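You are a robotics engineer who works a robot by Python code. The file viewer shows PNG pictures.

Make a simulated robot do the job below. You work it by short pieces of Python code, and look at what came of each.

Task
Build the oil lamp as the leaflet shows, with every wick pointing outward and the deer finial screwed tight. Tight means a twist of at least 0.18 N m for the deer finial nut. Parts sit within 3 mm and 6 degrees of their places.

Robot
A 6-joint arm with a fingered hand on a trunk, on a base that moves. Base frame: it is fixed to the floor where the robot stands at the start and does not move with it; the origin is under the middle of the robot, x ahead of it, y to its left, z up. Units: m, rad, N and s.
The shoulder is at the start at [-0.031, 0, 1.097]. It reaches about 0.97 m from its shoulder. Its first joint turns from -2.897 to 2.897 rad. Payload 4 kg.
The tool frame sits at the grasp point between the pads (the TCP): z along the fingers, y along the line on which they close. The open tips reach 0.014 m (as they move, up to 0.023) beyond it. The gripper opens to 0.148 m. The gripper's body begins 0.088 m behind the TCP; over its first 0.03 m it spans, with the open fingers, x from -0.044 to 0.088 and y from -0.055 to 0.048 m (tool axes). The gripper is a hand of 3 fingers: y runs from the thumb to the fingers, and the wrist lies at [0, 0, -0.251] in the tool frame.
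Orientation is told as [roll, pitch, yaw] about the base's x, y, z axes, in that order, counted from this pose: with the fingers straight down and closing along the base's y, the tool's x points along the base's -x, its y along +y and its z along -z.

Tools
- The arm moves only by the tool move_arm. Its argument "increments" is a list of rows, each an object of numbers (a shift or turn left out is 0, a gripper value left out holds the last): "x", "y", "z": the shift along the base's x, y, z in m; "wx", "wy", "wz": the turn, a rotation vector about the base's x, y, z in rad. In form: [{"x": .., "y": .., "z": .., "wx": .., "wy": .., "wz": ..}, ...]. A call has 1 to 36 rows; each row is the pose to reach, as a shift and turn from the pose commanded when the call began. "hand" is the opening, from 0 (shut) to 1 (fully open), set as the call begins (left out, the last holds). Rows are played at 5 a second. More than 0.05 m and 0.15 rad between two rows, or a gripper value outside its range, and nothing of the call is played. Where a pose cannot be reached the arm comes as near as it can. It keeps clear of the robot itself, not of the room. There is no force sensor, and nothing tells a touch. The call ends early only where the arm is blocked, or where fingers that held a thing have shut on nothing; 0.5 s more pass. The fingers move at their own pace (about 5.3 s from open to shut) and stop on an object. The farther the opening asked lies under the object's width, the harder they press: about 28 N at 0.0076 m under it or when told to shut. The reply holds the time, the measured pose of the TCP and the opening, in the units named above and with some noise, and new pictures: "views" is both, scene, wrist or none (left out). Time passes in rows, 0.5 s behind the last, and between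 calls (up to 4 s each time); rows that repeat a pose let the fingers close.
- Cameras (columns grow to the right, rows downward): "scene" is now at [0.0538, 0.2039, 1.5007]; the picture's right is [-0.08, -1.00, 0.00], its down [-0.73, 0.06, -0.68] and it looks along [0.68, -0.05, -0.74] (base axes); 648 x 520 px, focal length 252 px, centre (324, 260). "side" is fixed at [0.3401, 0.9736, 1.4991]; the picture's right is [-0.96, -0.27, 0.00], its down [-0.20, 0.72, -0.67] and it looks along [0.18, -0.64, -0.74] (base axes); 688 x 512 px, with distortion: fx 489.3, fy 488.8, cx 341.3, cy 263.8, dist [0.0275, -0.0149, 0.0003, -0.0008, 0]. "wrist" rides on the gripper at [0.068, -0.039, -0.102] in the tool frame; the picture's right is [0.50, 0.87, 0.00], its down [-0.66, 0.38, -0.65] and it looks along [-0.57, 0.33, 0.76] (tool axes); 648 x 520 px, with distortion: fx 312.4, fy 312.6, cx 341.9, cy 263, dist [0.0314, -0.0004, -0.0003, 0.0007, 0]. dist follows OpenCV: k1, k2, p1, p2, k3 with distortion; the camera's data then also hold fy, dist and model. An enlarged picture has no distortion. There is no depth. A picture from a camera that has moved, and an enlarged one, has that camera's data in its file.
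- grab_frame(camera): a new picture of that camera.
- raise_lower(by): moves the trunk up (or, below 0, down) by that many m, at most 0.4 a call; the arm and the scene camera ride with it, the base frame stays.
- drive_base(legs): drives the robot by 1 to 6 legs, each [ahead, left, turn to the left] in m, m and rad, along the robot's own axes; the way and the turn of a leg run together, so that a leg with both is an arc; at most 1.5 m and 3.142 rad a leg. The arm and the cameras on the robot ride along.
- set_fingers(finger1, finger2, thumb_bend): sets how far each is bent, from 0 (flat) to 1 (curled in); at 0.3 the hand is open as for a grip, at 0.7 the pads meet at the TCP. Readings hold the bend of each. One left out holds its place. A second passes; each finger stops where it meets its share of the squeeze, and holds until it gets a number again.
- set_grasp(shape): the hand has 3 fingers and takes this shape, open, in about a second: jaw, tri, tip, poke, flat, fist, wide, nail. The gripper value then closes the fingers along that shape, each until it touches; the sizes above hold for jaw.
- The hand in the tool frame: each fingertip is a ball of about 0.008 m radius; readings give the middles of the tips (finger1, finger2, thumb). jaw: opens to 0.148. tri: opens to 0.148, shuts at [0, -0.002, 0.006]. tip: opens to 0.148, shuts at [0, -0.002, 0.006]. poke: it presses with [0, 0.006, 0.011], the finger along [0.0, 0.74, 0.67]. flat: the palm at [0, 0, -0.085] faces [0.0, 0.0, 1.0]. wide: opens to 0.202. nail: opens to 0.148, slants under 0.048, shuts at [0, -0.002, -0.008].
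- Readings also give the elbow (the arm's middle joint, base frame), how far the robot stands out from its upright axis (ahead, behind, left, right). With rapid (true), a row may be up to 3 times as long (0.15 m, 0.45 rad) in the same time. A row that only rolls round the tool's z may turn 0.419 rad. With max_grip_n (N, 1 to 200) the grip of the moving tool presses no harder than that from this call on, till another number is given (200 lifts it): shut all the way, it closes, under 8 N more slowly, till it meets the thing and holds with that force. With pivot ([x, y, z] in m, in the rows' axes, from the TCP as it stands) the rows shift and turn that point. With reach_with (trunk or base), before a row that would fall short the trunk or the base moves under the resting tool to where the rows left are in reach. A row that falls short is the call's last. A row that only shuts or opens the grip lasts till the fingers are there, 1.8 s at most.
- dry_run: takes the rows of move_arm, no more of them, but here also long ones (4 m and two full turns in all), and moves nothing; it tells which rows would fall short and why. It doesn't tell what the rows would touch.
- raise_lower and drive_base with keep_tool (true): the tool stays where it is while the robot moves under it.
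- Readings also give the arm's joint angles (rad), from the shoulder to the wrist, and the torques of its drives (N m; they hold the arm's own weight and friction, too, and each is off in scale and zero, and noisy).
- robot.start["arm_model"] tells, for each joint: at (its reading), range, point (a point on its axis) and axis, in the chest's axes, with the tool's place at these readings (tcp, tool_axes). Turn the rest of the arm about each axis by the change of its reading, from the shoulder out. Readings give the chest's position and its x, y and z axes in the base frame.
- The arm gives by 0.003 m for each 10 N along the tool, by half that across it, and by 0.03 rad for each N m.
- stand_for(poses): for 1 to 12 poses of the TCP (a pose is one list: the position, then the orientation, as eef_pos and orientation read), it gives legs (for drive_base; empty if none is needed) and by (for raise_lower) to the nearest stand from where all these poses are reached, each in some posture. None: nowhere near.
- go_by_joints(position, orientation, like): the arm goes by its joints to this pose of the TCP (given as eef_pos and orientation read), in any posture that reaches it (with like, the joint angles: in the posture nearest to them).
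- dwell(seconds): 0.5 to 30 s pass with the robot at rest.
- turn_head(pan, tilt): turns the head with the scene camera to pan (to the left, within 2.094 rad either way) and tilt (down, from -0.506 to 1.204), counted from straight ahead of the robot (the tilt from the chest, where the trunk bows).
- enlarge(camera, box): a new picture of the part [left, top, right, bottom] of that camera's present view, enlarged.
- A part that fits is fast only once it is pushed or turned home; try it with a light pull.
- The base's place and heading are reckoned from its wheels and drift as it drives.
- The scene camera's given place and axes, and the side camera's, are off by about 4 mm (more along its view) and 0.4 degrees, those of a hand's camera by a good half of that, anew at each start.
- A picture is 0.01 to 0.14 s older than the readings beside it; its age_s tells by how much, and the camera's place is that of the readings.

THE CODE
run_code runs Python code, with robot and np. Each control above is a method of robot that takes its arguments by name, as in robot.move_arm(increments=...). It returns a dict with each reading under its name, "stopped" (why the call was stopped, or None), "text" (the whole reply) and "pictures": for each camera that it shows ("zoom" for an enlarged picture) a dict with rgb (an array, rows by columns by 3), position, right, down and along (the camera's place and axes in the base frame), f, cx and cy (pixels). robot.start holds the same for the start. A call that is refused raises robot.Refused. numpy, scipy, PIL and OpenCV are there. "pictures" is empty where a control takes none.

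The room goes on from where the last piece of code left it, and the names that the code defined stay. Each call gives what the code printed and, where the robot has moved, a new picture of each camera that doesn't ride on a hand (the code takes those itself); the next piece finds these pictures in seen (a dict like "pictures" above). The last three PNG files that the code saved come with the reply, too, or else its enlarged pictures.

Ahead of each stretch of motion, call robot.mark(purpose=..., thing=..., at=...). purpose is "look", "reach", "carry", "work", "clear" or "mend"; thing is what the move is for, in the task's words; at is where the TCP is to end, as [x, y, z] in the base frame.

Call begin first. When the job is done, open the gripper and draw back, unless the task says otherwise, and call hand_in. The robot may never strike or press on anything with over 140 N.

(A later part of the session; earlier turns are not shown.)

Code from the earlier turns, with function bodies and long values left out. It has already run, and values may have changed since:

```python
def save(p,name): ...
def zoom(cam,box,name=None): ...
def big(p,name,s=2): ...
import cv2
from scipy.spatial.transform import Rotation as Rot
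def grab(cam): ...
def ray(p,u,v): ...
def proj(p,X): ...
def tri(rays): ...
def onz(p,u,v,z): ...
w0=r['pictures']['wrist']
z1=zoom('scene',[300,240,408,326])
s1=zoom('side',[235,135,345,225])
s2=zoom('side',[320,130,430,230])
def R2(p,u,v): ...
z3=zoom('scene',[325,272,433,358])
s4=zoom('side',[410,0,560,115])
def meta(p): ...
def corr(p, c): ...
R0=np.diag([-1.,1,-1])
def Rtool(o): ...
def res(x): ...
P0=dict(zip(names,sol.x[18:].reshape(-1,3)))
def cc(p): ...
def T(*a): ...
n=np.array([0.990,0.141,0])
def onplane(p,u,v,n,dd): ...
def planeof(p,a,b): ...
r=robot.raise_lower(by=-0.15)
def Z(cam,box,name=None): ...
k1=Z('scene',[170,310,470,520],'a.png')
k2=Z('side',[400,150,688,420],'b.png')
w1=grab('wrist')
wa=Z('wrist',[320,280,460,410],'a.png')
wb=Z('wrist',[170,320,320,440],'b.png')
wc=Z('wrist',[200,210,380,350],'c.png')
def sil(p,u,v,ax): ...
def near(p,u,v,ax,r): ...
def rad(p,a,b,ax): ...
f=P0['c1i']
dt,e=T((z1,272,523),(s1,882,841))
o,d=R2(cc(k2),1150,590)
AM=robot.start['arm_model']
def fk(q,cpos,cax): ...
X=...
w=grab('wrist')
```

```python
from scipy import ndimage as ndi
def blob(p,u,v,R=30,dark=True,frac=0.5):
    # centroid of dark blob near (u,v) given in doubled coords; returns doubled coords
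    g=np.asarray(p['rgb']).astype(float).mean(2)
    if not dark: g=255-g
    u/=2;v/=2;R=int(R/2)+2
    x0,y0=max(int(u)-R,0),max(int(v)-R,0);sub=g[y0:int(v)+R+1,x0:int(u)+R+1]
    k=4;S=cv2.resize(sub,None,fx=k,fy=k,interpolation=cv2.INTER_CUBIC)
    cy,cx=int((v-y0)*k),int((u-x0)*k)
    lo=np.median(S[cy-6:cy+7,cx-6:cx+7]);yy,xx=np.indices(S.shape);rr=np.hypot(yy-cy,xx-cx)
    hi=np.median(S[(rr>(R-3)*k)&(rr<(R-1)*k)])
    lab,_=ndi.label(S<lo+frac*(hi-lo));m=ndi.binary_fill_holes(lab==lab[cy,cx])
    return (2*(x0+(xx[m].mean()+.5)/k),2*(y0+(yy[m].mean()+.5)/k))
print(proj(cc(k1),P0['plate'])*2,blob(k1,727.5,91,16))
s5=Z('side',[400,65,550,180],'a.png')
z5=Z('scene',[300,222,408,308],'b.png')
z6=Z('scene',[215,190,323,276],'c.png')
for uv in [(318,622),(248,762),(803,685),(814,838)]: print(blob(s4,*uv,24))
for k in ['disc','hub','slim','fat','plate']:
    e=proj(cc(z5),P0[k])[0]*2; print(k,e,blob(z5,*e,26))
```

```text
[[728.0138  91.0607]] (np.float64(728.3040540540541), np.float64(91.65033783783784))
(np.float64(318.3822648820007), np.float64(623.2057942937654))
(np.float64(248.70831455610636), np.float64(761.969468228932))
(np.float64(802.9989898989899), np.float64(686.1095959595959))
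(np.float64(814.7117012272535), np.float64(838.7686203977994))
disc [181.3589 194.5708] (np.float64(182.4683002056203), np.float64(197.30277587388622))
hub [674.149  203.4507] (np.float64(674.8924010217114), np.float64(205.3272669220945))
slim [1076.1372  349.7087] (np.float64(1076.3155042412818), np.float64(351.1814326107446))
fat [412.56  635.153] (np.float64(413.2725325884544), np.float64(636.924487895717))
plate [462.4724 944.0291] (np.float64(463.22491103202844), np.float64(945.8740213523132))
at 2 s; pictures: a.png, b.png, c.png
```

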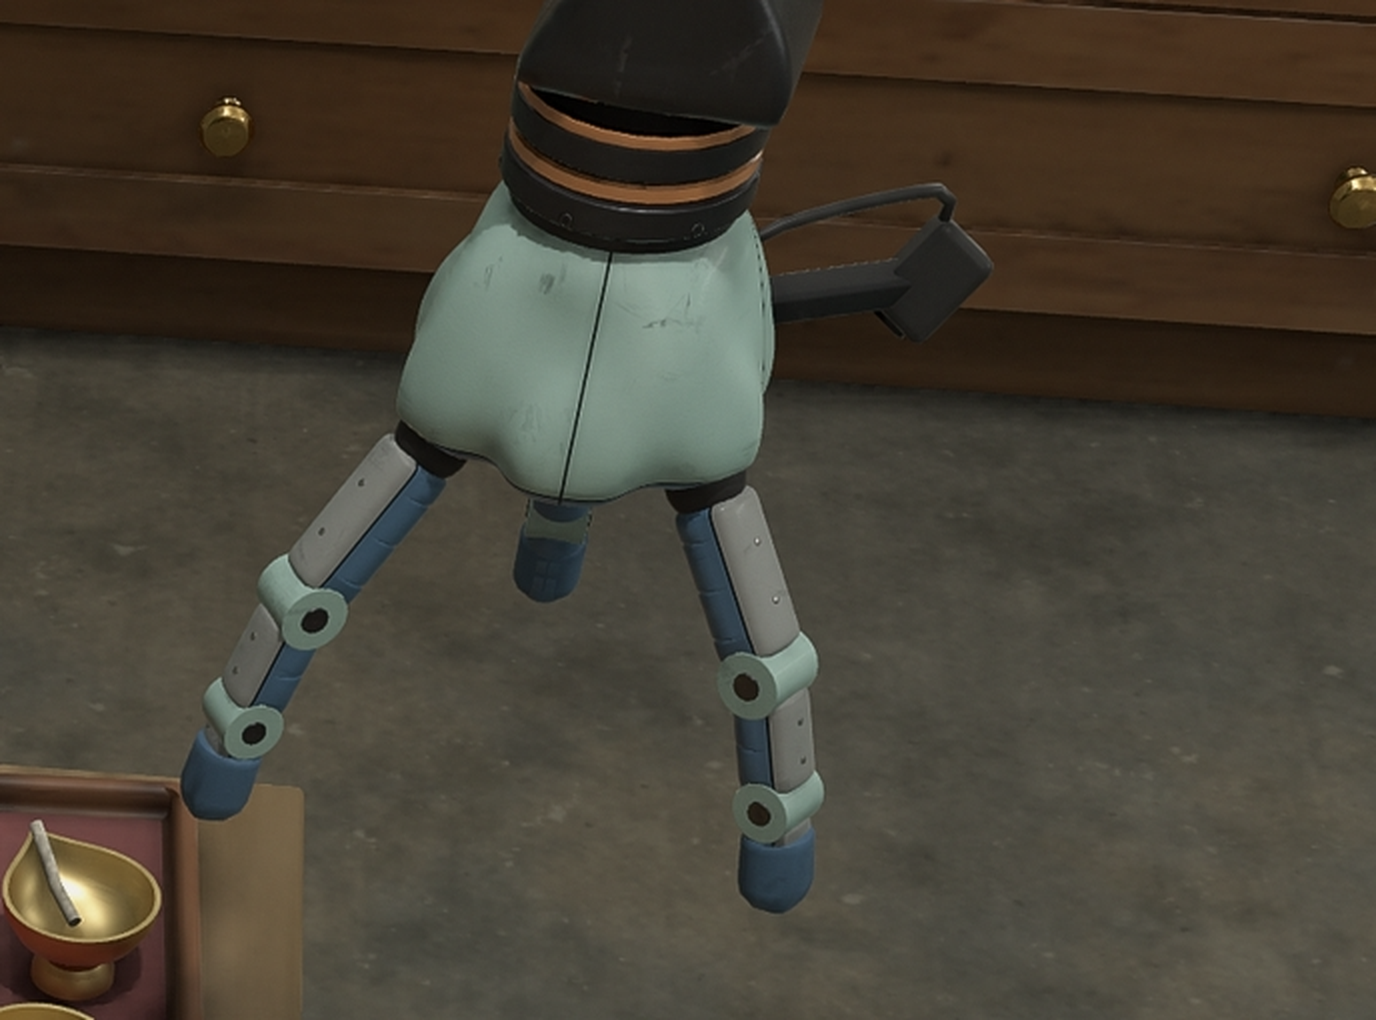

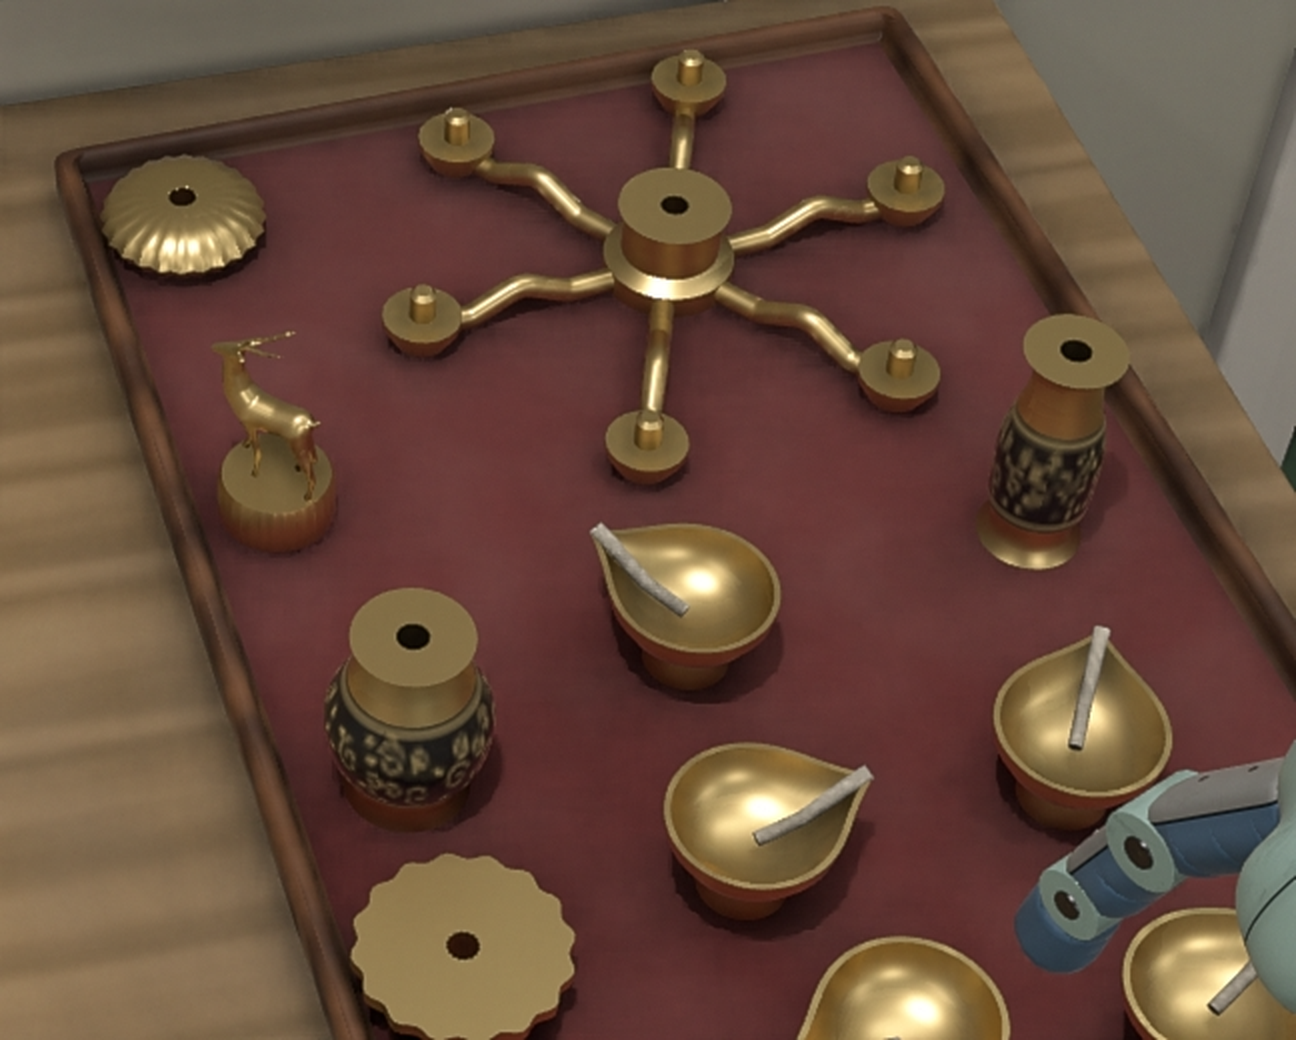

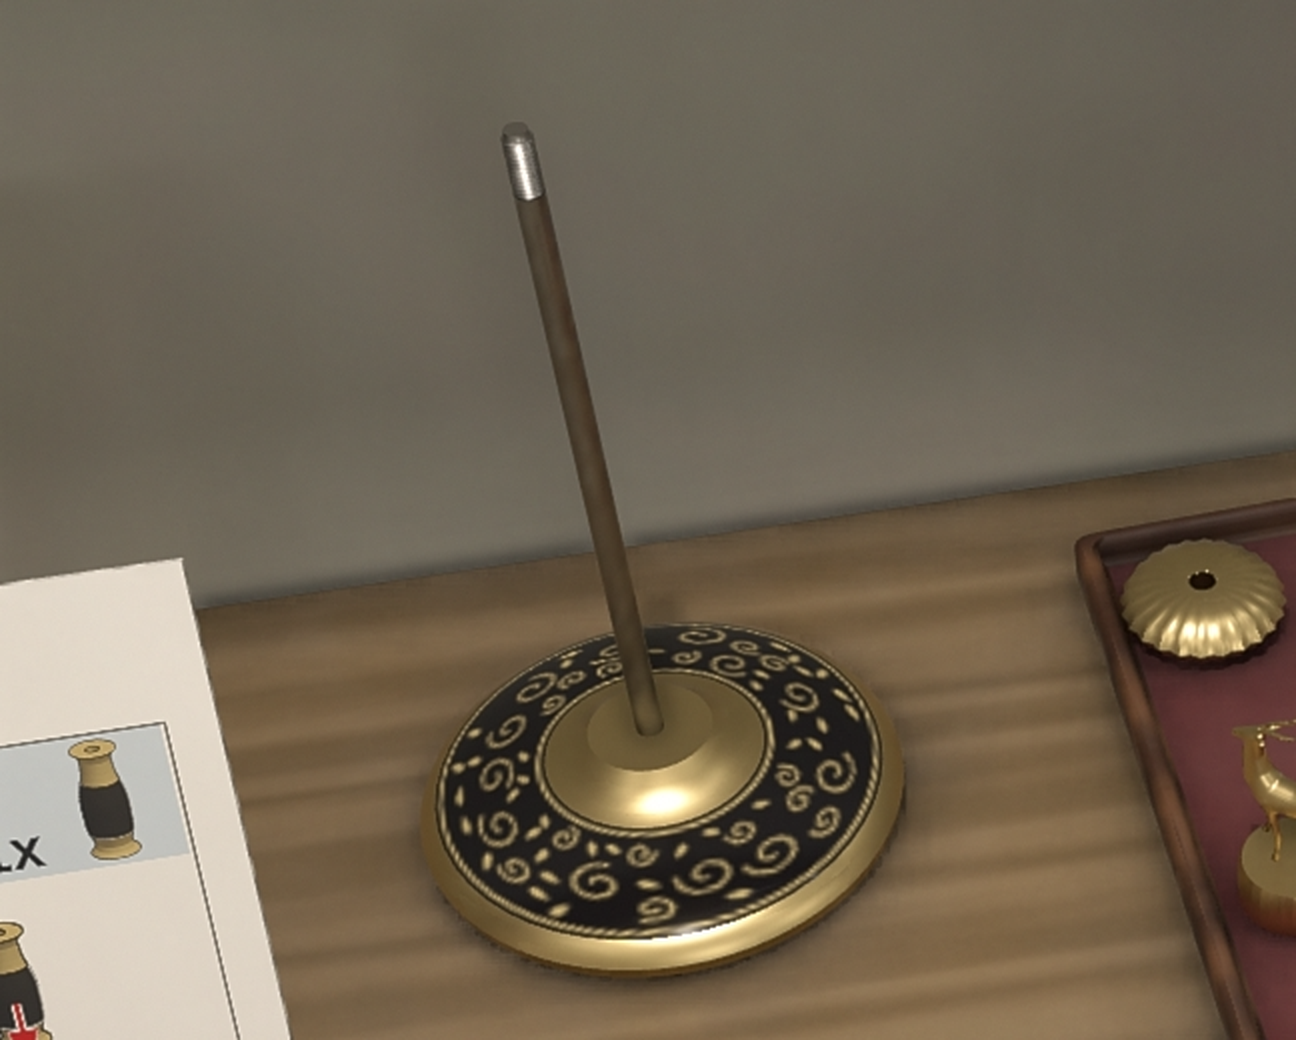

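```python
for a,b,c,d in [((805,170),(318,623),(1138,851),(314,621)),((737,226),(248.7,762),(1067,904),(254,733))]:
    A=T((z3,*a),(s4,*blob(s4,*b,24)));B=T((z5,*c),(s5,*blob(s5,*d,24)));print(A,B,B[0]-A[0])
for k,p,uv in [('fat',wa,(514,933.5)),('plate',wa,(703,418)),('hub',wb,(596.5,809))]:
    print(k,proj(cc(w1),P0[k])*2, onz(cc(p),uv[0]/2,uv[1]/2,P0[k][2])-P0[k])
print(blob(w1,793,664,10),blob(w1,746,793,10))
print(proj(cc(w0),P0['plate'])*2,blob(w0,765,497,10))
```

```text
(array([0.3983, 0.0171, 1.0269]), [np.float64(7.926408093961319e-05), np.float64(7.926408093953072e-05)]) (array([0.3983, 0.0169, 0.8791]), [np.float64(9.592915963882786e-05), np.float64(9.592915963873755e-05)]) [-0.0001 -0.0002 -0.1479]
(array([0.4086, 0.0222, 0.9951]), [np.float64(2.969942534353192e-05), np.float64(2.9699425343618916e-05)]) (array([0.4086, 0.0218, 0.8472]), [np.float64(8.263225991678173e-05), np.float64(8.263225991661978e-05)]) [ 0.     -0.0004 -0.1479]
fat [[746.4562 799.3554]] [-0.0057 -0.0037  0.    ]
plate [[793.3954 669.2368]] [-0.0037 -0.0027  0.    ]
hub [[476.8089 832.6131]] [-0.0087 -0.0019  0.    ]
(np.float64(793.8236994219653), np.float64(664.1560693641618)) (np.float64(746.8846801346801), np.float64(793.6271043771044))
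[[765.5189 498.1602]] (np.float64(765.7208171206225), np.float64(498.2324902723735))
at 2 s; pictures: none, as the robot has not moved
```

```python
r=robot.dwell(seconds=0.5);print(r['text'])
w2=grab('wrist');w2['cam']='wrist';print(meta(w2));print(meta(grab('scene')))
print(blob(w2,793,666,10),proj(cc(w2),P0['plate'])*2)
s6=Z('side',[400,65,550,180]);print(blob(s6,314,621,24),blob(s5,314,621,24))
z7=Z('scene',[300,222,408,308]);print(blob(z7,413,637,26),blob(z5,413,637,26))
```

```text
time_s: 2.9
eef_pos: [0.3452, -0.0227, 0.8301]
orientation: [0.0, 0.0, -0.001]
gripper_width: 0.148
shape: jaw
bend: [0.3, 0.3, 0.3]
fingertips: [[0.071, 0.0411, 0.0059], [-0.0706, 0.0404, 0.0054], [-0.0005, -0.0818, 0.0066]]
joint angles: [0.072, -0.014, 0.0, 2.183, 0.023, 0.754, -1.656]
joint torques: [0.69, -9.41, -0.49, -4.63, -0.02, -0.05, 0.06]
elbow: [0.0838, -0.002, 1.3071]
trunk travel left (down, up): [-0.099, 0.218]
robot x, y, heading: [-0.0086, -0.0041, 0.003]
stands out: [0.427, 0.317, 0.341, 0.26]
chest position: [-0.0618, -0.001, 0.9546]
chest axes: [[0.9763, 0.0, -0.2164], [0.0, 1.0, 0.0], [0.2164, 0.0, 0.9763]]
head pan, tilt: [-0.077, 0.827]
{'position': array([ 0.2771, -0.0634,  0.9311]), 'right': array([-0.5003,  0.8658,  0.0014]), 'down': array([0.6553, 0.3776, 0.6542]), 'along': array([ 0.566 ,  0.3282, -0.7563]), 'f': 312.4, 'cx': 341.9, 'cy': 263.0, 'fy': 312.6, 'dist': array([ 0.0314, -0.0004, -0.0003,  0.0007,  0.    ]), 'model': 'radial', 'age_s': 0.036, 'cam': 'wrist'}
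{'position': array([0.075 , 0.2039, 1.35  ]), 'right': array([-0.0767, -0.9971,  0.    ]), 'down': array([-0.7337,  0.0564, -0.6771]), 'along': array([ 0.6751, -0.0519, -0.7359]), 'f': 251.5, 'cx': 324.0, 'cy': 260.0, 'age_s': 0.024}
(np.float64(793.3066860465116), np.float64(665.1642441860465)) [[793.3308 670.1827]]
(np.float64(314.6197709163347), np.float64(623.2582171314741)) (np.float64(314.96624314897855), np.float64(621.0815894369706))
(np.float64(413.3817354143441), np.float64(636.8404868078782)) (np.float64(413.26844262295083), np.float64(636.920827123696))
at 3 s; pictures: scene, side, 069_zoom.png, 070_zoom.png
```

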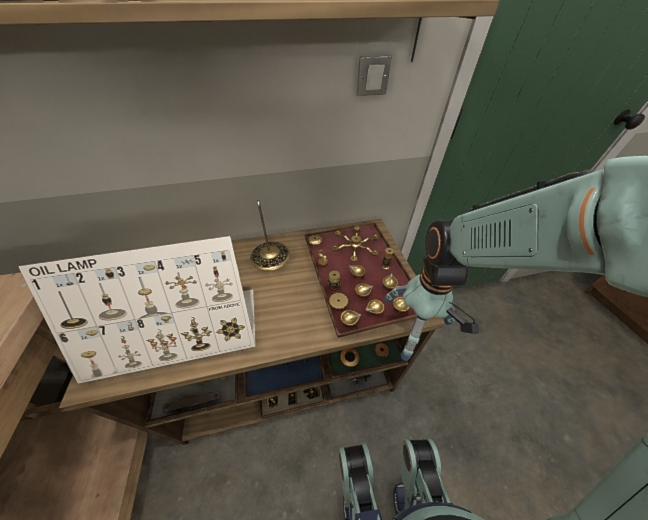

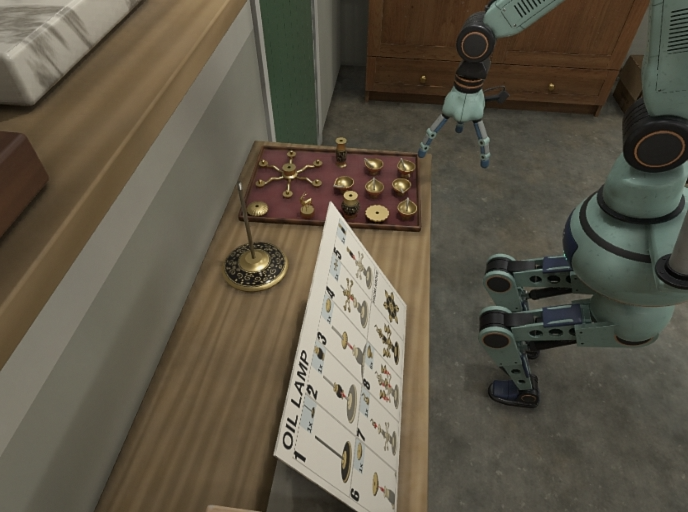

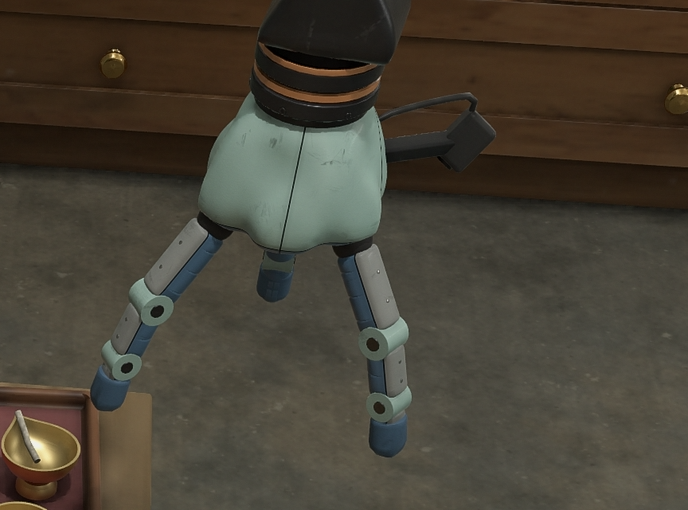

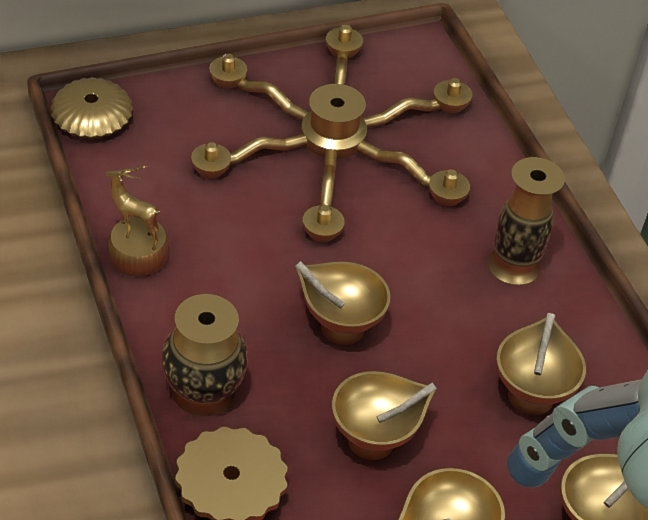

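```python
cur=np.array([0.345,-0.024,0.829])
def rowsto(pts): return [dict(zip('xyz',map(float,np.array(p)-cur))) for p in pts]
for z in (0.6,0.45,0.3,0.2,0.15):
    for y in (-0.40,-0.27):
        t=robot.dry_run(increments=rowsto([[0.35,-0.35,0.8],[0,-0.5,0.7],[0,-0.42,z],[0,y,z]]))['text']
        print(z,y,t.split('\n')[0][:230])
```

```text
0.6 -0.4 would fall short: row 2, 3, 4 (row 2: joint 6 at its end (1 is at the shoulder); short by 0.161 m and 0.017 rad; another posture of the arm reaches the last pose; with reach_with the robot looks for a place from which the rows are
0.6 -0.27 would fall short: row 2, 3, 4 (row 2: joint 6 at its end (1 is at the shoulder); short by 0.161 m and 0.017 rad; another posture of the arm reaches the last pose; with reach_with the robot looks for a place from which the rows are
0.45 -0.4 would fall short: row 2, 3, 4 (row 2: joint 6 at its end (1 is at the shoulder); short by 0.161 m and 0.017 rad; another posture of the arm reaches the last pose; with reach_with the robot looks for a place from which the rows are
0.45 -0.27 would fall short: row 2, 3, 4 (row 2: joint 6 at its end (1 is at the shoulder); short by 0.161 m and 0.017 rad; another posture of the arm reaches the last pose; with reach_with the robot looks for a place from which the rows are
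0.3 -0.4 would fall short: row 2, 3, 4 (row 2: joint 6 at its end (1 is at the shoulder); short by 0.161 m and 0.017 rad; another posture of the arm reaches the last pose; with reach_with the robot looks for a place from which the rows are
0.3 -0.27 would fall short: row 2, 3, 4 (row 2: joint 6 at its end (1 is at the shoulder); short by 0.161 m and 0.017 rad; another posture of the arm reaches the last pose; with reach_with the robot looks for a place from which the rows are
0.2 -0.4 would fall short: row 2, 3, 4 (row 2: joint 6 at its end (1 is at the shoulder); short by 0.161 m and 0.017 rad; another posture of the arm reaches the last pose; with reach_with the robot looks for a place from which the rows are
0.2 -0.27 would fall short: row 2, 3, 4 (row 2: joint 6 at its end (1 is at the shoulder); short by 0.161 m and 0.017 rad; another posture of the arm reaches the last pose; with reach_with the robot looks for a place from which the rows are
0.15 -0.4 would fall short: row 2, 3, 4 (row 2: joint 6 at its end (1 is at the shoulder); short by 0.161 m and 0.017 rad; another posture of the arm reaches the last pose; with reach_with the robot looks for a place from which the rows are
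0.15 -0.27 would fall short: row 2, 3, 4 (row 2: joint 6 at its end (1 is at the shoulder); short by 0.161 m and 0.017 rad; another posture of the arm reaches the last pose; with reach_with the robot looks for a place from which the rows are
at 3 s; pictures: scene, side
```

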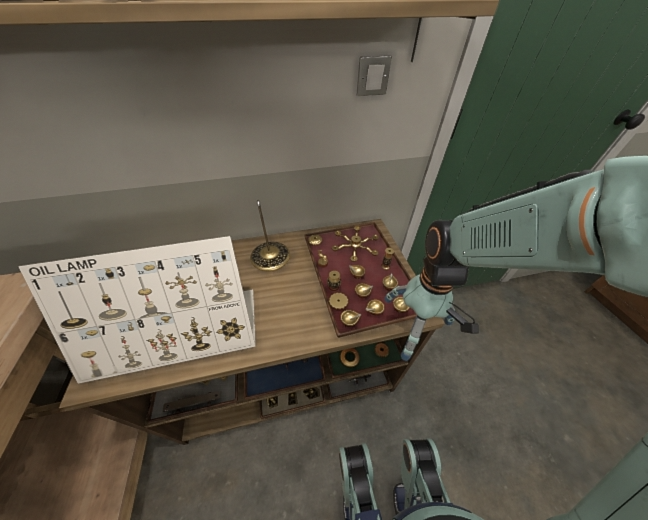

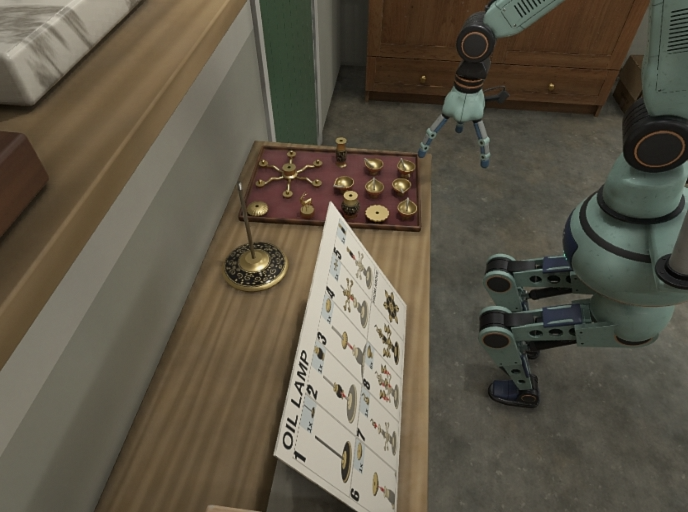

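```python
for z in (0.6,0.45,0.3,0.2,0.15):
    for y in (-0.40,-0.30,-0.24):
        rows=rowsto([[0.35,-0.35,0.8],[0.03,-0.5,0.7],[0.03,-0.42,z],[0.03,y,z]])
        for i,q in enumerate(rows): q['wz']=-1.5 if i==0 else -3.0
        t=robot.dry_run(increments=rows)['text']
        print(z,y,t.split('\n')[0][:150])
```

```text
0.6 -0.4 every row is in reach
0.6 -0.3 every row is in reach
0.6 -0.24 would fall short: row 4 (row 4: joint 3 at its end (1 is at the shoulder); short by 0.015 m and 0.0 rad; the last pose is in reach with the trunk move
0.45 -0.4 every row is in reach
0.45 -0.3 every row is in reach
0.45 -0.24 every row is in reach
0.3 -0.4 every row is in reach
0.3 -0.3 every row is in reach
0.3 -0.24 every row is in reach
0.2 -0.4 every row is in reach
0.2 -0.3 every row is in reach
0.2 -0.24 every row is in reach
0.15 -0.4 every row is in reach
0.15 -0.3 every row is in reach
0.15 -0.24 every row is in reach
at 3 s; pictures: scene, side
```

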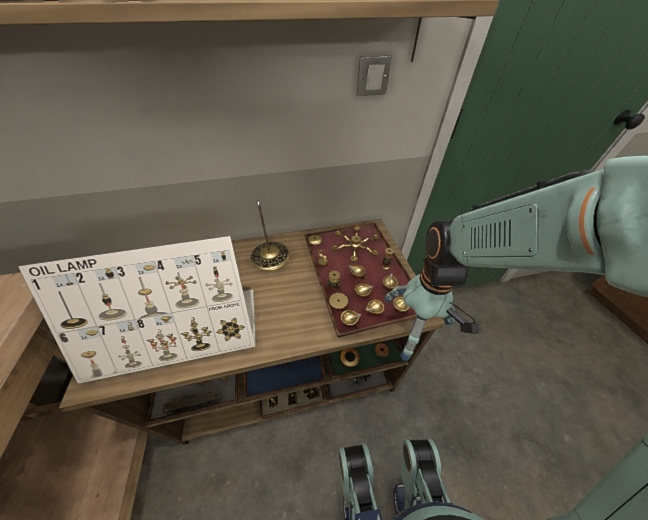

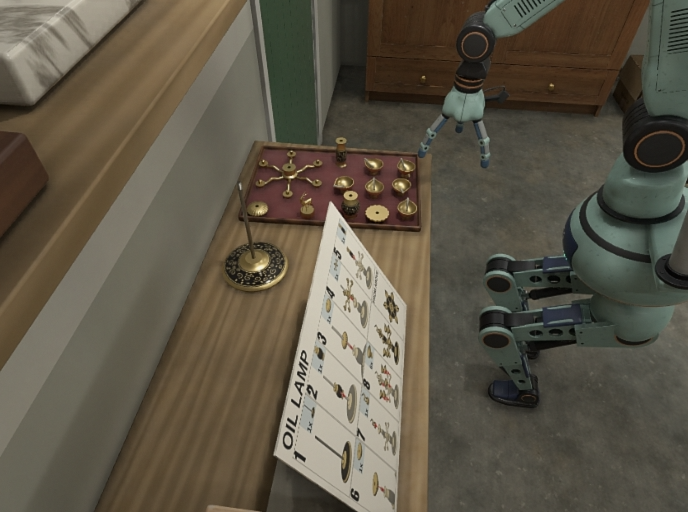

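```python
for x,y,z in [(0.03,-0.10,0.3),(0.03,-0.12,0.15),(0.1,-0.26,0.1),(0.1,-0.26,0.07),(0.1,-0.26,0.04),(0.1,-0.26,0.02)]:
        rows=rowsto([[0.35,-0.35,0.8],[0.03,-0.5,0.7],[x,-0.33,max(z,0.2)],[x,y,z]])
        for i,q in enumerate(rows): q['wz']=-1.5 if i==0 else -3.0
        t=robot.dry_run(increments=rows)['text']
        print(x,y,z,t.split('\n')[0][:190])
```

```text
0.03 -0.1 0.3 would fall short: row 4 (row 4: the arm would meet the robot's body; short by 0.118 m and 0.0 rad; no clear posture reaches the last pose from here; it does with the base 0.141 m ahead and 0
0.03 -0.12 0.15 would fall short: row 4 (row 4: the arm would meet the robot's body; short by 0.121 m and 0.0 rad; no clear posture reaches the last pose from here; it does with the base 0.141 m ahead and 0
0.1 -0.26 0.1 would fall short: row 4 (row 4: the arm would meet the robot's body; short by 0.009 m and 0.0 rad; no clear posture reaches the last pose from here; with reach_with the robot looks for a pla
0.1 -0.26 0.07 would fall short: row 4 (row 4: the arm would meet the robot's body; short by 0.041 m and 0.0 rad; no clear posture reaches the last pose from here; with reach_with the robot looks for a pla
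0.1 -0.26 0.04 would fall short: row 4 (row 4: joint 2 at its end (1 is at the shoulder); short by 0.072 m and 0.0 rad; no clear posture reaches the last pose from here; with reach_with the robot looks for
0.1 -0.26 0.02 would fall short: row 4 (row 4: joint 2 at its end (1 is at the shoulder); short by 0.093 m and 0.0 rad; no clear posture reaches the last pose from here; with reach_with the robot looks for
at 3 s; pictures: scene, side
```

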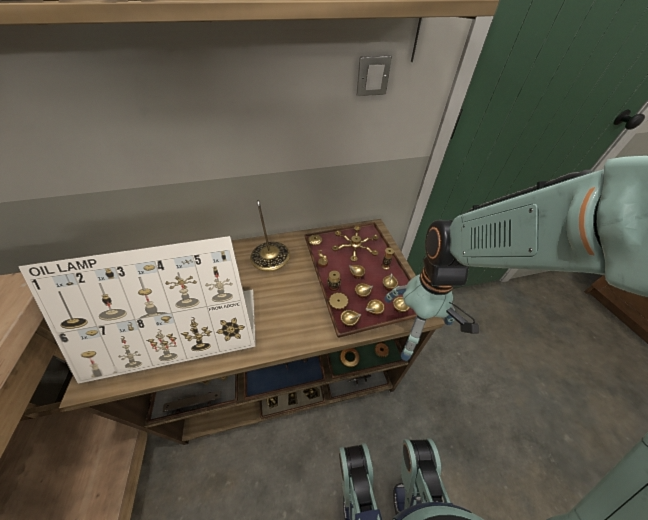

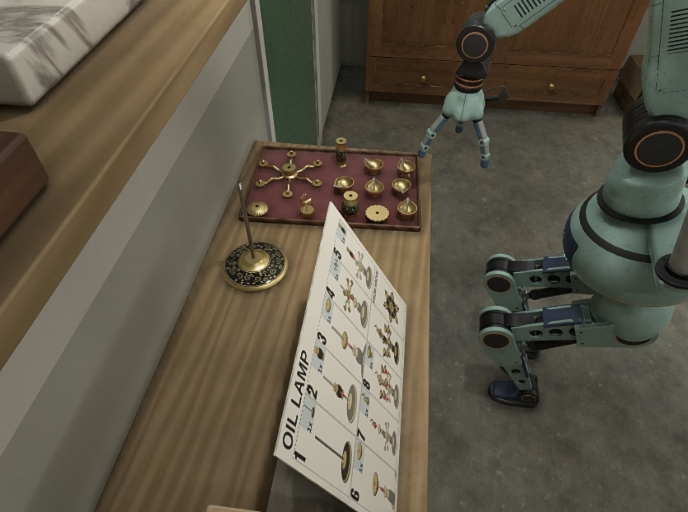

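```python
k3=Z('scene',[330,340,438,426],'a.png'); k4=Z('wrist',[225,10,333,96],'b.png')
```

```text
at 3 s; pictures: a.png, b.png
```

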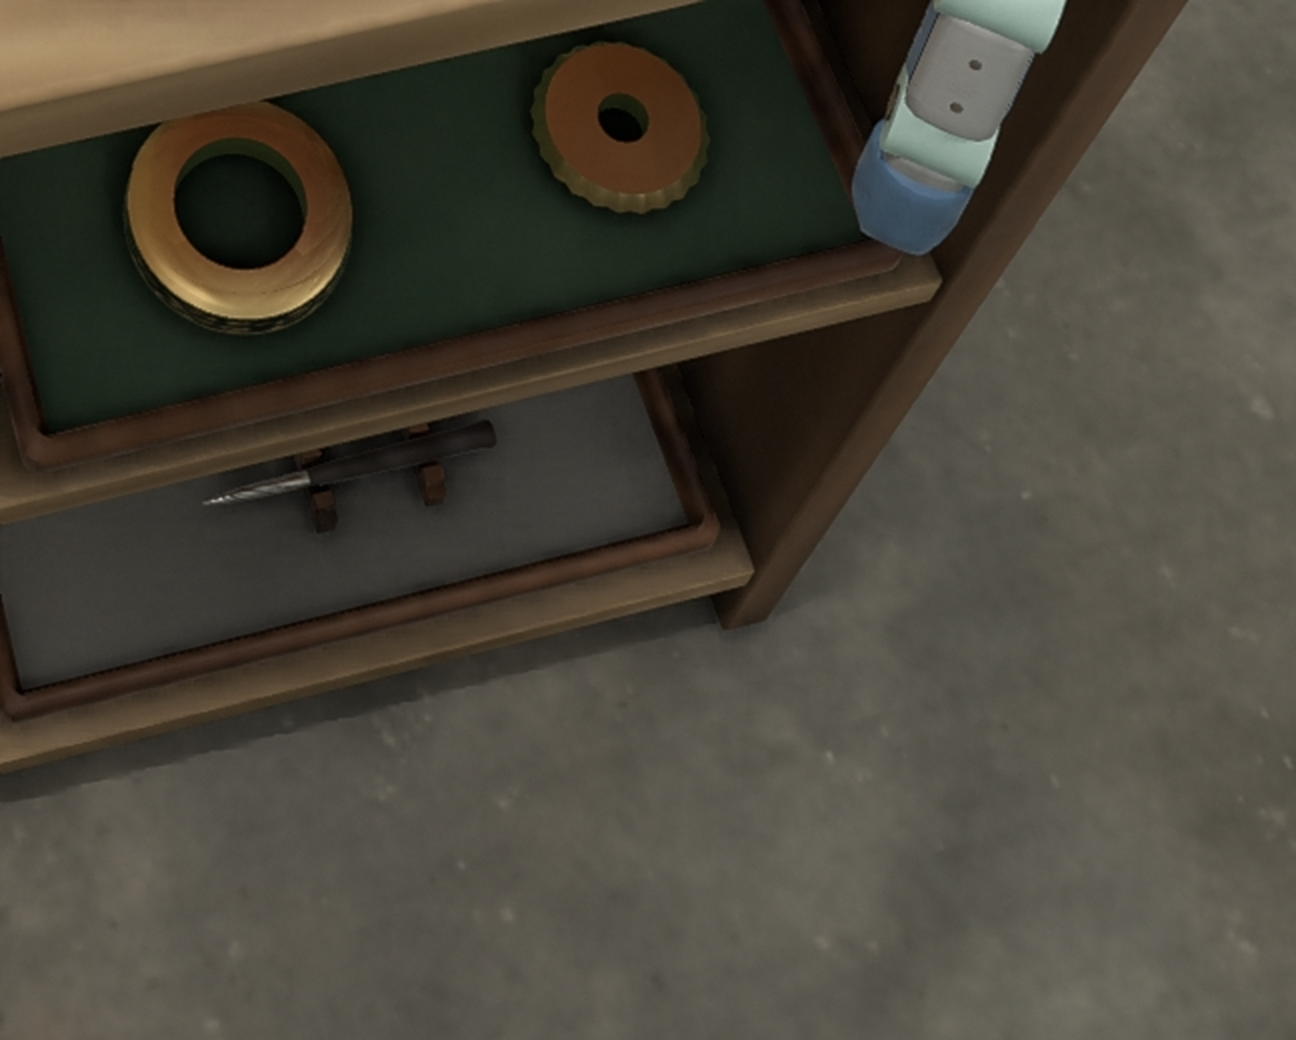

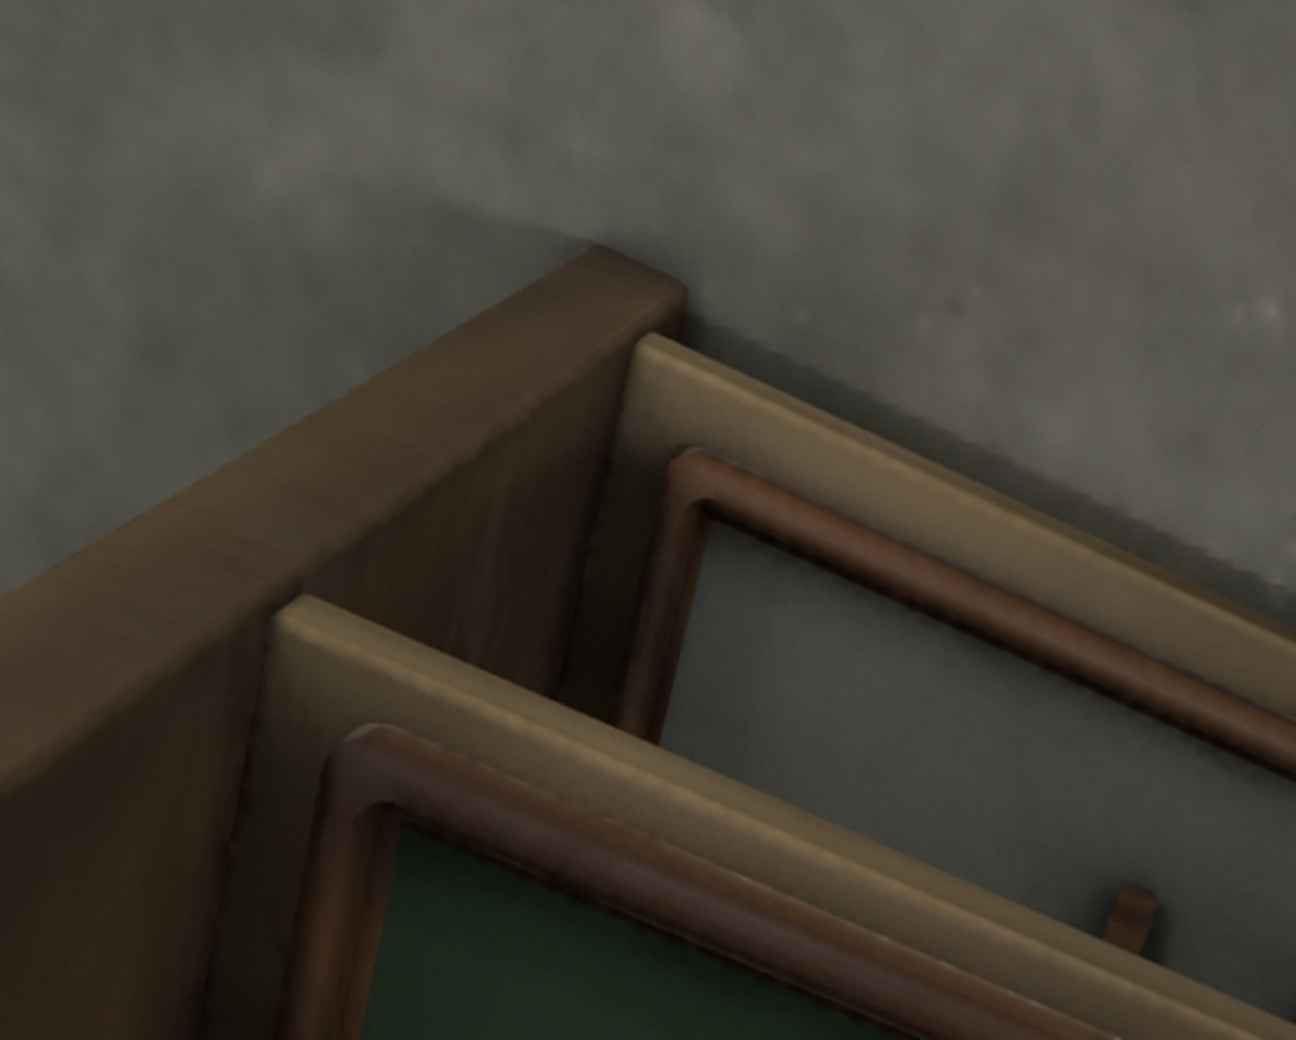

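```python
for nm,a,b in [('floor',(724,630),(687,288)),('bottom shelf top',(754,571),(640,343)),('bottom under',(745,586),(652,333)),('mid top',(941,281),(277,617))]:
    X,e=T((k3,*a),(k4,*b));print(nm,X,X@n,e)
```

```text
floor [ 0.4125 -0.1455  0.0133] 0.38788144227295274 [np.float64(0.00018307495912211116), np.float64(0.00018307495912215518)]
bottom shelf top [ 0.4134 -0.1432  0.0878] 0.38907069956598606 [np.float64(2.683647315956142e-05), np.float64(2.6836473159561142e-05)]
bottom under [ 0.4141 -0.1439  0.0668] 0.3896649915884677 [np.float64(0.0002427370115151601), np.float64(0.0002427370115151382)]
mid top [ 0.4139 -0.1441  0.3816] 0.38942603693747735 [np.float64(0.00017740480007715845), np.float64(0.0001774048000769986)]
at 3 s; pictures: none, as the robot has not moved
```

```python
robot.mark(purpose='reach',thing='oil lamp parts (take a stand at the table)',at=[0.345,-0.024,0.83])
r=robot.drive_base(legs=[[0.0764,0.286,0],[0,0,1.328]],keep_tool=True); print(r['text'])
if not r['stopped']:
    r=robot.turn_head(pan=-0.8,tilt=0.827); print(r['text']); print(meta(r['pictures']['scene']))
print(meta(grab('wrist')));print(meta(grab('side')))
```

```text
time_s: 20.3
eef_pos: [0.3485, -0.0208, 0.8291]
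orientation: [0.004, 0.002, 0.009]
gripper_width: 0.148
shape: jaw
bend: [0.3, 0.3, 0.3]
fingertips: [[0.071, 0.0411, 0.0059], [-0.0706, 0.0404, 0.0054], [-0.0005, -0.0818, 0.0066]]
joint angles: [2.166, 0.367, 0.0, 2.122, 0.255, 0.796, -2.606]
joint torques: [2.84, -10.15, -0.48, -4.66, -0.02, -0.09, 0.11]
elbow: [0.2016, 0.2103, 1.2964]
trunk travel left (down, up): [-0.099, 0.218]
robot x, y, heading: [0.0733, 0.2889, 1.329]
stands out: [0.26, 0.327, 0.341, 0.41]
chest position: [0.0621, 0.2309, 0.9546]
chest axes: [[0.2329, 0.9481, -0.2163], [-0.9711, 0.2385, 0.0], [0.0516, 0.2101, 0.9763]]
head pan, tilt: [-0.077, 0.827]
time_s: 21.8
eef_pos: [0.3486, -0.0207, 0.829]
orientation: [0.004, 0.002, 0.009]
gripper_width: 0.148
shape: jaw
bend: [0.3, 0.3, 0.3]
fingertips: [[0.071, 0.0411, 0.0059], [-0.0706, 0.0404, 0.0054], [-0.0005, -0.0818, 0.0066]]
joint angles: [2.164, 0.367, 0.0, 2.121, 0.255, 0.796, -2.606]
joint torques: [2.8, -10.39, -0.2, -4.65, -0.04, -0.1, 0.05]
elbow: [0.2016, 0.2103, 1.2964]
trunk travel left (down, up): [-0.099, 0.218]
robot x, y, heading: [0.0733, 0.2889, 1.329]
stands out: [0.26, 0.327, 0.356, 0.41]
chest position: [0.0621, 0.2309, 0.9546]
chest axes: [[0.2329, 0.9481, -0.2163], [-0.9711, 0.2386, 0.0], [0.0516, 0.2101, 0.9763]]
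head pan, tilt: [-0.798, 0.827]
{'position': array([-0.0603,  0.3766,  1.35  ]), 'right': array([ 0.5074, -0.8617,  0.    ]), 'down': array([-0.6342, -0.3734, -0.6771]), 'along': array([ 0.5834,  0.3435, -0.7359]), 'f': 251.5, 'cx': 324.0, 'cy': 260.0, 'age_s': 0.046}
{'position': array([ 0.2818, -0.0602,  0.9309]), 'right': array([-0.5061,  0.8624,  0.0035]), 'down': array([0.653 , 0.3806, 0.6548]), 'along': array([ 0.5633,  0.3338, -0.7558]), 'f': 312.4, 'cx': 341.9, 'cy': 263.0, 'fy': 312.6, 'dist': array([ 0.0314, -0.0004, -0.0003,  0.0007,  0.    ]), 'model': 'radial', 'age_s': 0.025}
{'position': array([0.3401, 0.9736, 1.4991]), 'right': array([-0.9628, -0.2701,  0.    ]), 'down': array([-0.2011,  0.7171, -0.6674]), 'along': array([ 0.1802, -0.6426, -0.7447]), 'f': 489.3, 'cx': 341.3, 'cy': 263.8, 'fy': 488.8, 'dist': array([ 0.0275, -0.0149,  0.0003, -0.0008,  0.    ]), 'model': 'radial', 'age_s': 0.026}
at 22 s; pictures: scene, side
```

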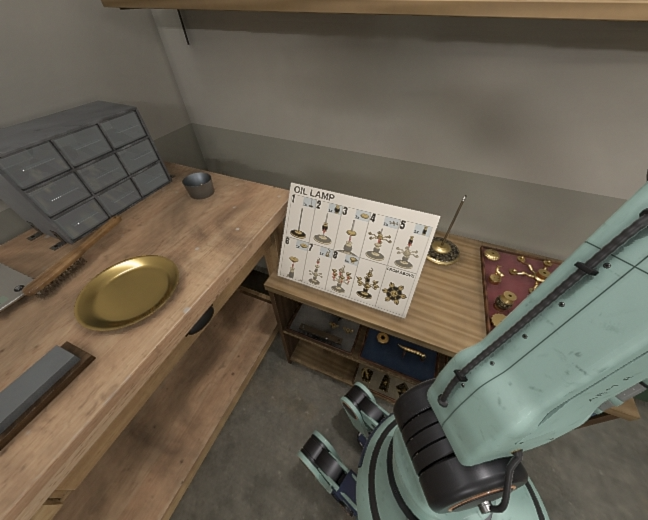

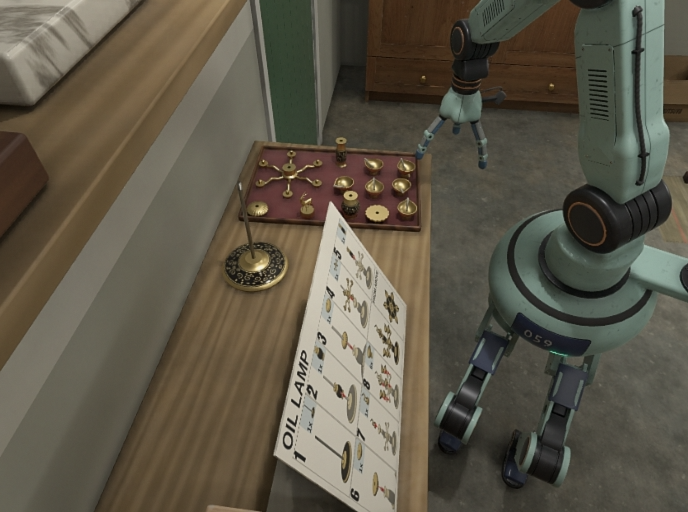

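```python
FULL={}
def full(cam):
    p=grab(cam);p['cam']=cam;FULL[cam]=p;return p
def ZA(cam,X,mag=6,name=None):
    p=full(cam);u,v=proj(cc(p),X)[0];H,W=p['rgb'].shape[:2];w,h=W/mag,H/mag
    l=min(max(u-w/2,0),W-w);t=min(max(v-h/2,0),H-h)
    return Z(cam,[round(l),round(t),round(l+w),round(t+h)],name)
OB2=[]
for cam,ks in [('wrist',['fat','plate','hub']),('scene',['disc','hub','fat']),('side',['disc','hub','fat','plate','slim'])]:
    for k in ks:
        p=ZA(cam,P0[k]);e=proj(cc(p),P0[k])[0]*2
        g=cv2.GaussianBlur(np.asarray(p['rgb']).astype(np.float32).mean(2),(0,0),3);g2=cv2.GaussianBlur(np.asarray(p['rgb']).astype(np.float32).mean(2),(0,0),14)
        u,v=int(e[0]/2),int(e[1]/2);sub=(g-g2)[v-22:v+23,u-22:u+23];j,i=np.unravel_index(sub.argmin(),sub.shape)
        b=blob(p,2*(u-22+i),2*(v-22+j),60 if cam=='wrist' else 30);b=blob(p,*b,60 if cam=='wrist' else 30)
        OB2.append((k,p,*b));print(cam,k,e,np.array(b)-e,onz(cc(p),b[0]/2,b[1]/2,P0[k][2])-P0[k])
z8=ZA('scene',(P0['rodtop']+P0['rodbase'])/2,6,'a.png')
s7=Z('side',[400,65,550,180],'b.png')
cur=np.array([0.3486,-0.0215,0.829])
for k,X in [('rodhi',[0.708,0.346,0.995]),('pegL',[0.772,0.396,0.88]),('pegR',[0.783,0.316,0.88]),('disc',[0.768,0.183,0.73]),('hub',[0.739,0.036,0.74]),('cup6',[0.424,0.105,0.745])]:
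    print(k,robot.dry_run(increments=rowsto([X]))['text'][:330])
print(robot.dry_run(increments=[dict(x=0)])['text'])
```

```text
wrist fat [644.2059 524.8825] [-31.8837 -30.2153] [-0.0033 -0.0057  0.    ]
wrist plate [645.3622 519.7132] [-27.4749 -28.3409] [-0.0021 -0.0046  0.    ]
wrist hub [650.9528 520.9624] [-34.8291 -30.6791] [-0.0057 -0.0059  0.    ]
scene disc [643.024  519.7458] [6.6452 7.92  ] [-0.0026 -0.002   0.    ]
scene hub [648.1851 521.254 ] [6.7158 9.6164] [-0.003  -0.0015  0.    ]
scene fat [647.4567 516.6042] [2.596  6.4147] [-0.0017 -0.0007  0.    ]
side disc [686.6985 509.6782] [0.1562 1.7305] [-0.0002  0.0005  0.    ]
side hub [687.9553 504.7797] [-0.5248  1.1054] [-0.      0.0004  0.    ]
side fat [689.3032 507.6646] [-0.0422  0.3072] [-0.      0.0001  0.    ]
side plate [684.5214 512.2876] [0.7637 0.1693] [-0.0002  0.      0.    ]
side slim [688.7806 509.6713] [-0.3871  0.8147] [-0.      0.0003  0.    ]
rodhi every row is in reach
fingertips at the last pose, as now bent (base frame): [[0.637, 0.387, 0.989], [0.779, 0.389, 0.989], [0.709, 0.265, 0.989]]
pegL would fall short: row 1 (row 1: the arm is stretched; short by 0.021 m and 0.0 rad; the last pose is in reach with the trunk moved by 0.1 m; with reach_with the robot looks for a place from which the rows are in reach)
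fingertips at the last pose, as now bent (base frame): [[0.701, 0.437, 0.874], [0.843, 0.439, 0.874], [0.773, 0
pegR would fall short: row 1 (row 1: the arm is stretched; short by 0.02 m and 0.0 rad; the last pose is in reach with the trunk moved by 0.1 m; with reach_with the robot looks for a place from which the rows are in reach)
fingertips at the last pose, as now bent (base frame): [[0.712, 0.357, 0.874], [0.854, 0.359, 0.874], [0.784, 0.
disc every row is in reach
fingertips at the last pose, as now bent (base frame): [[0.697, 0.224, 0.724], [0.839, 0.226, 0.724], [0.769, 0.102, 0.724]]
hub every row is in reach
fingertips at the last pose, as now bent (base frame): [[0.668, 0.077, 0.734], [0.81, 0.079, 0.734], [0.74, -0.045, 0.734]]
cup6 every row is in reach
fingertips at the last pose, as now bent (base frame): [[0.353, 0.146, 0.739], [0.495, 0.148, 0.739], [0.425, 0.024, 0.739]]
every row is in reach
fingertips at the last pose, as now bent (base frame): [[0.277, 0.02, 0.823], [0.419, 0.021, 0.823], [0.349, -0.102, 0.823]]
at 22 s; pictures: scene, side, a.png, b.png
```

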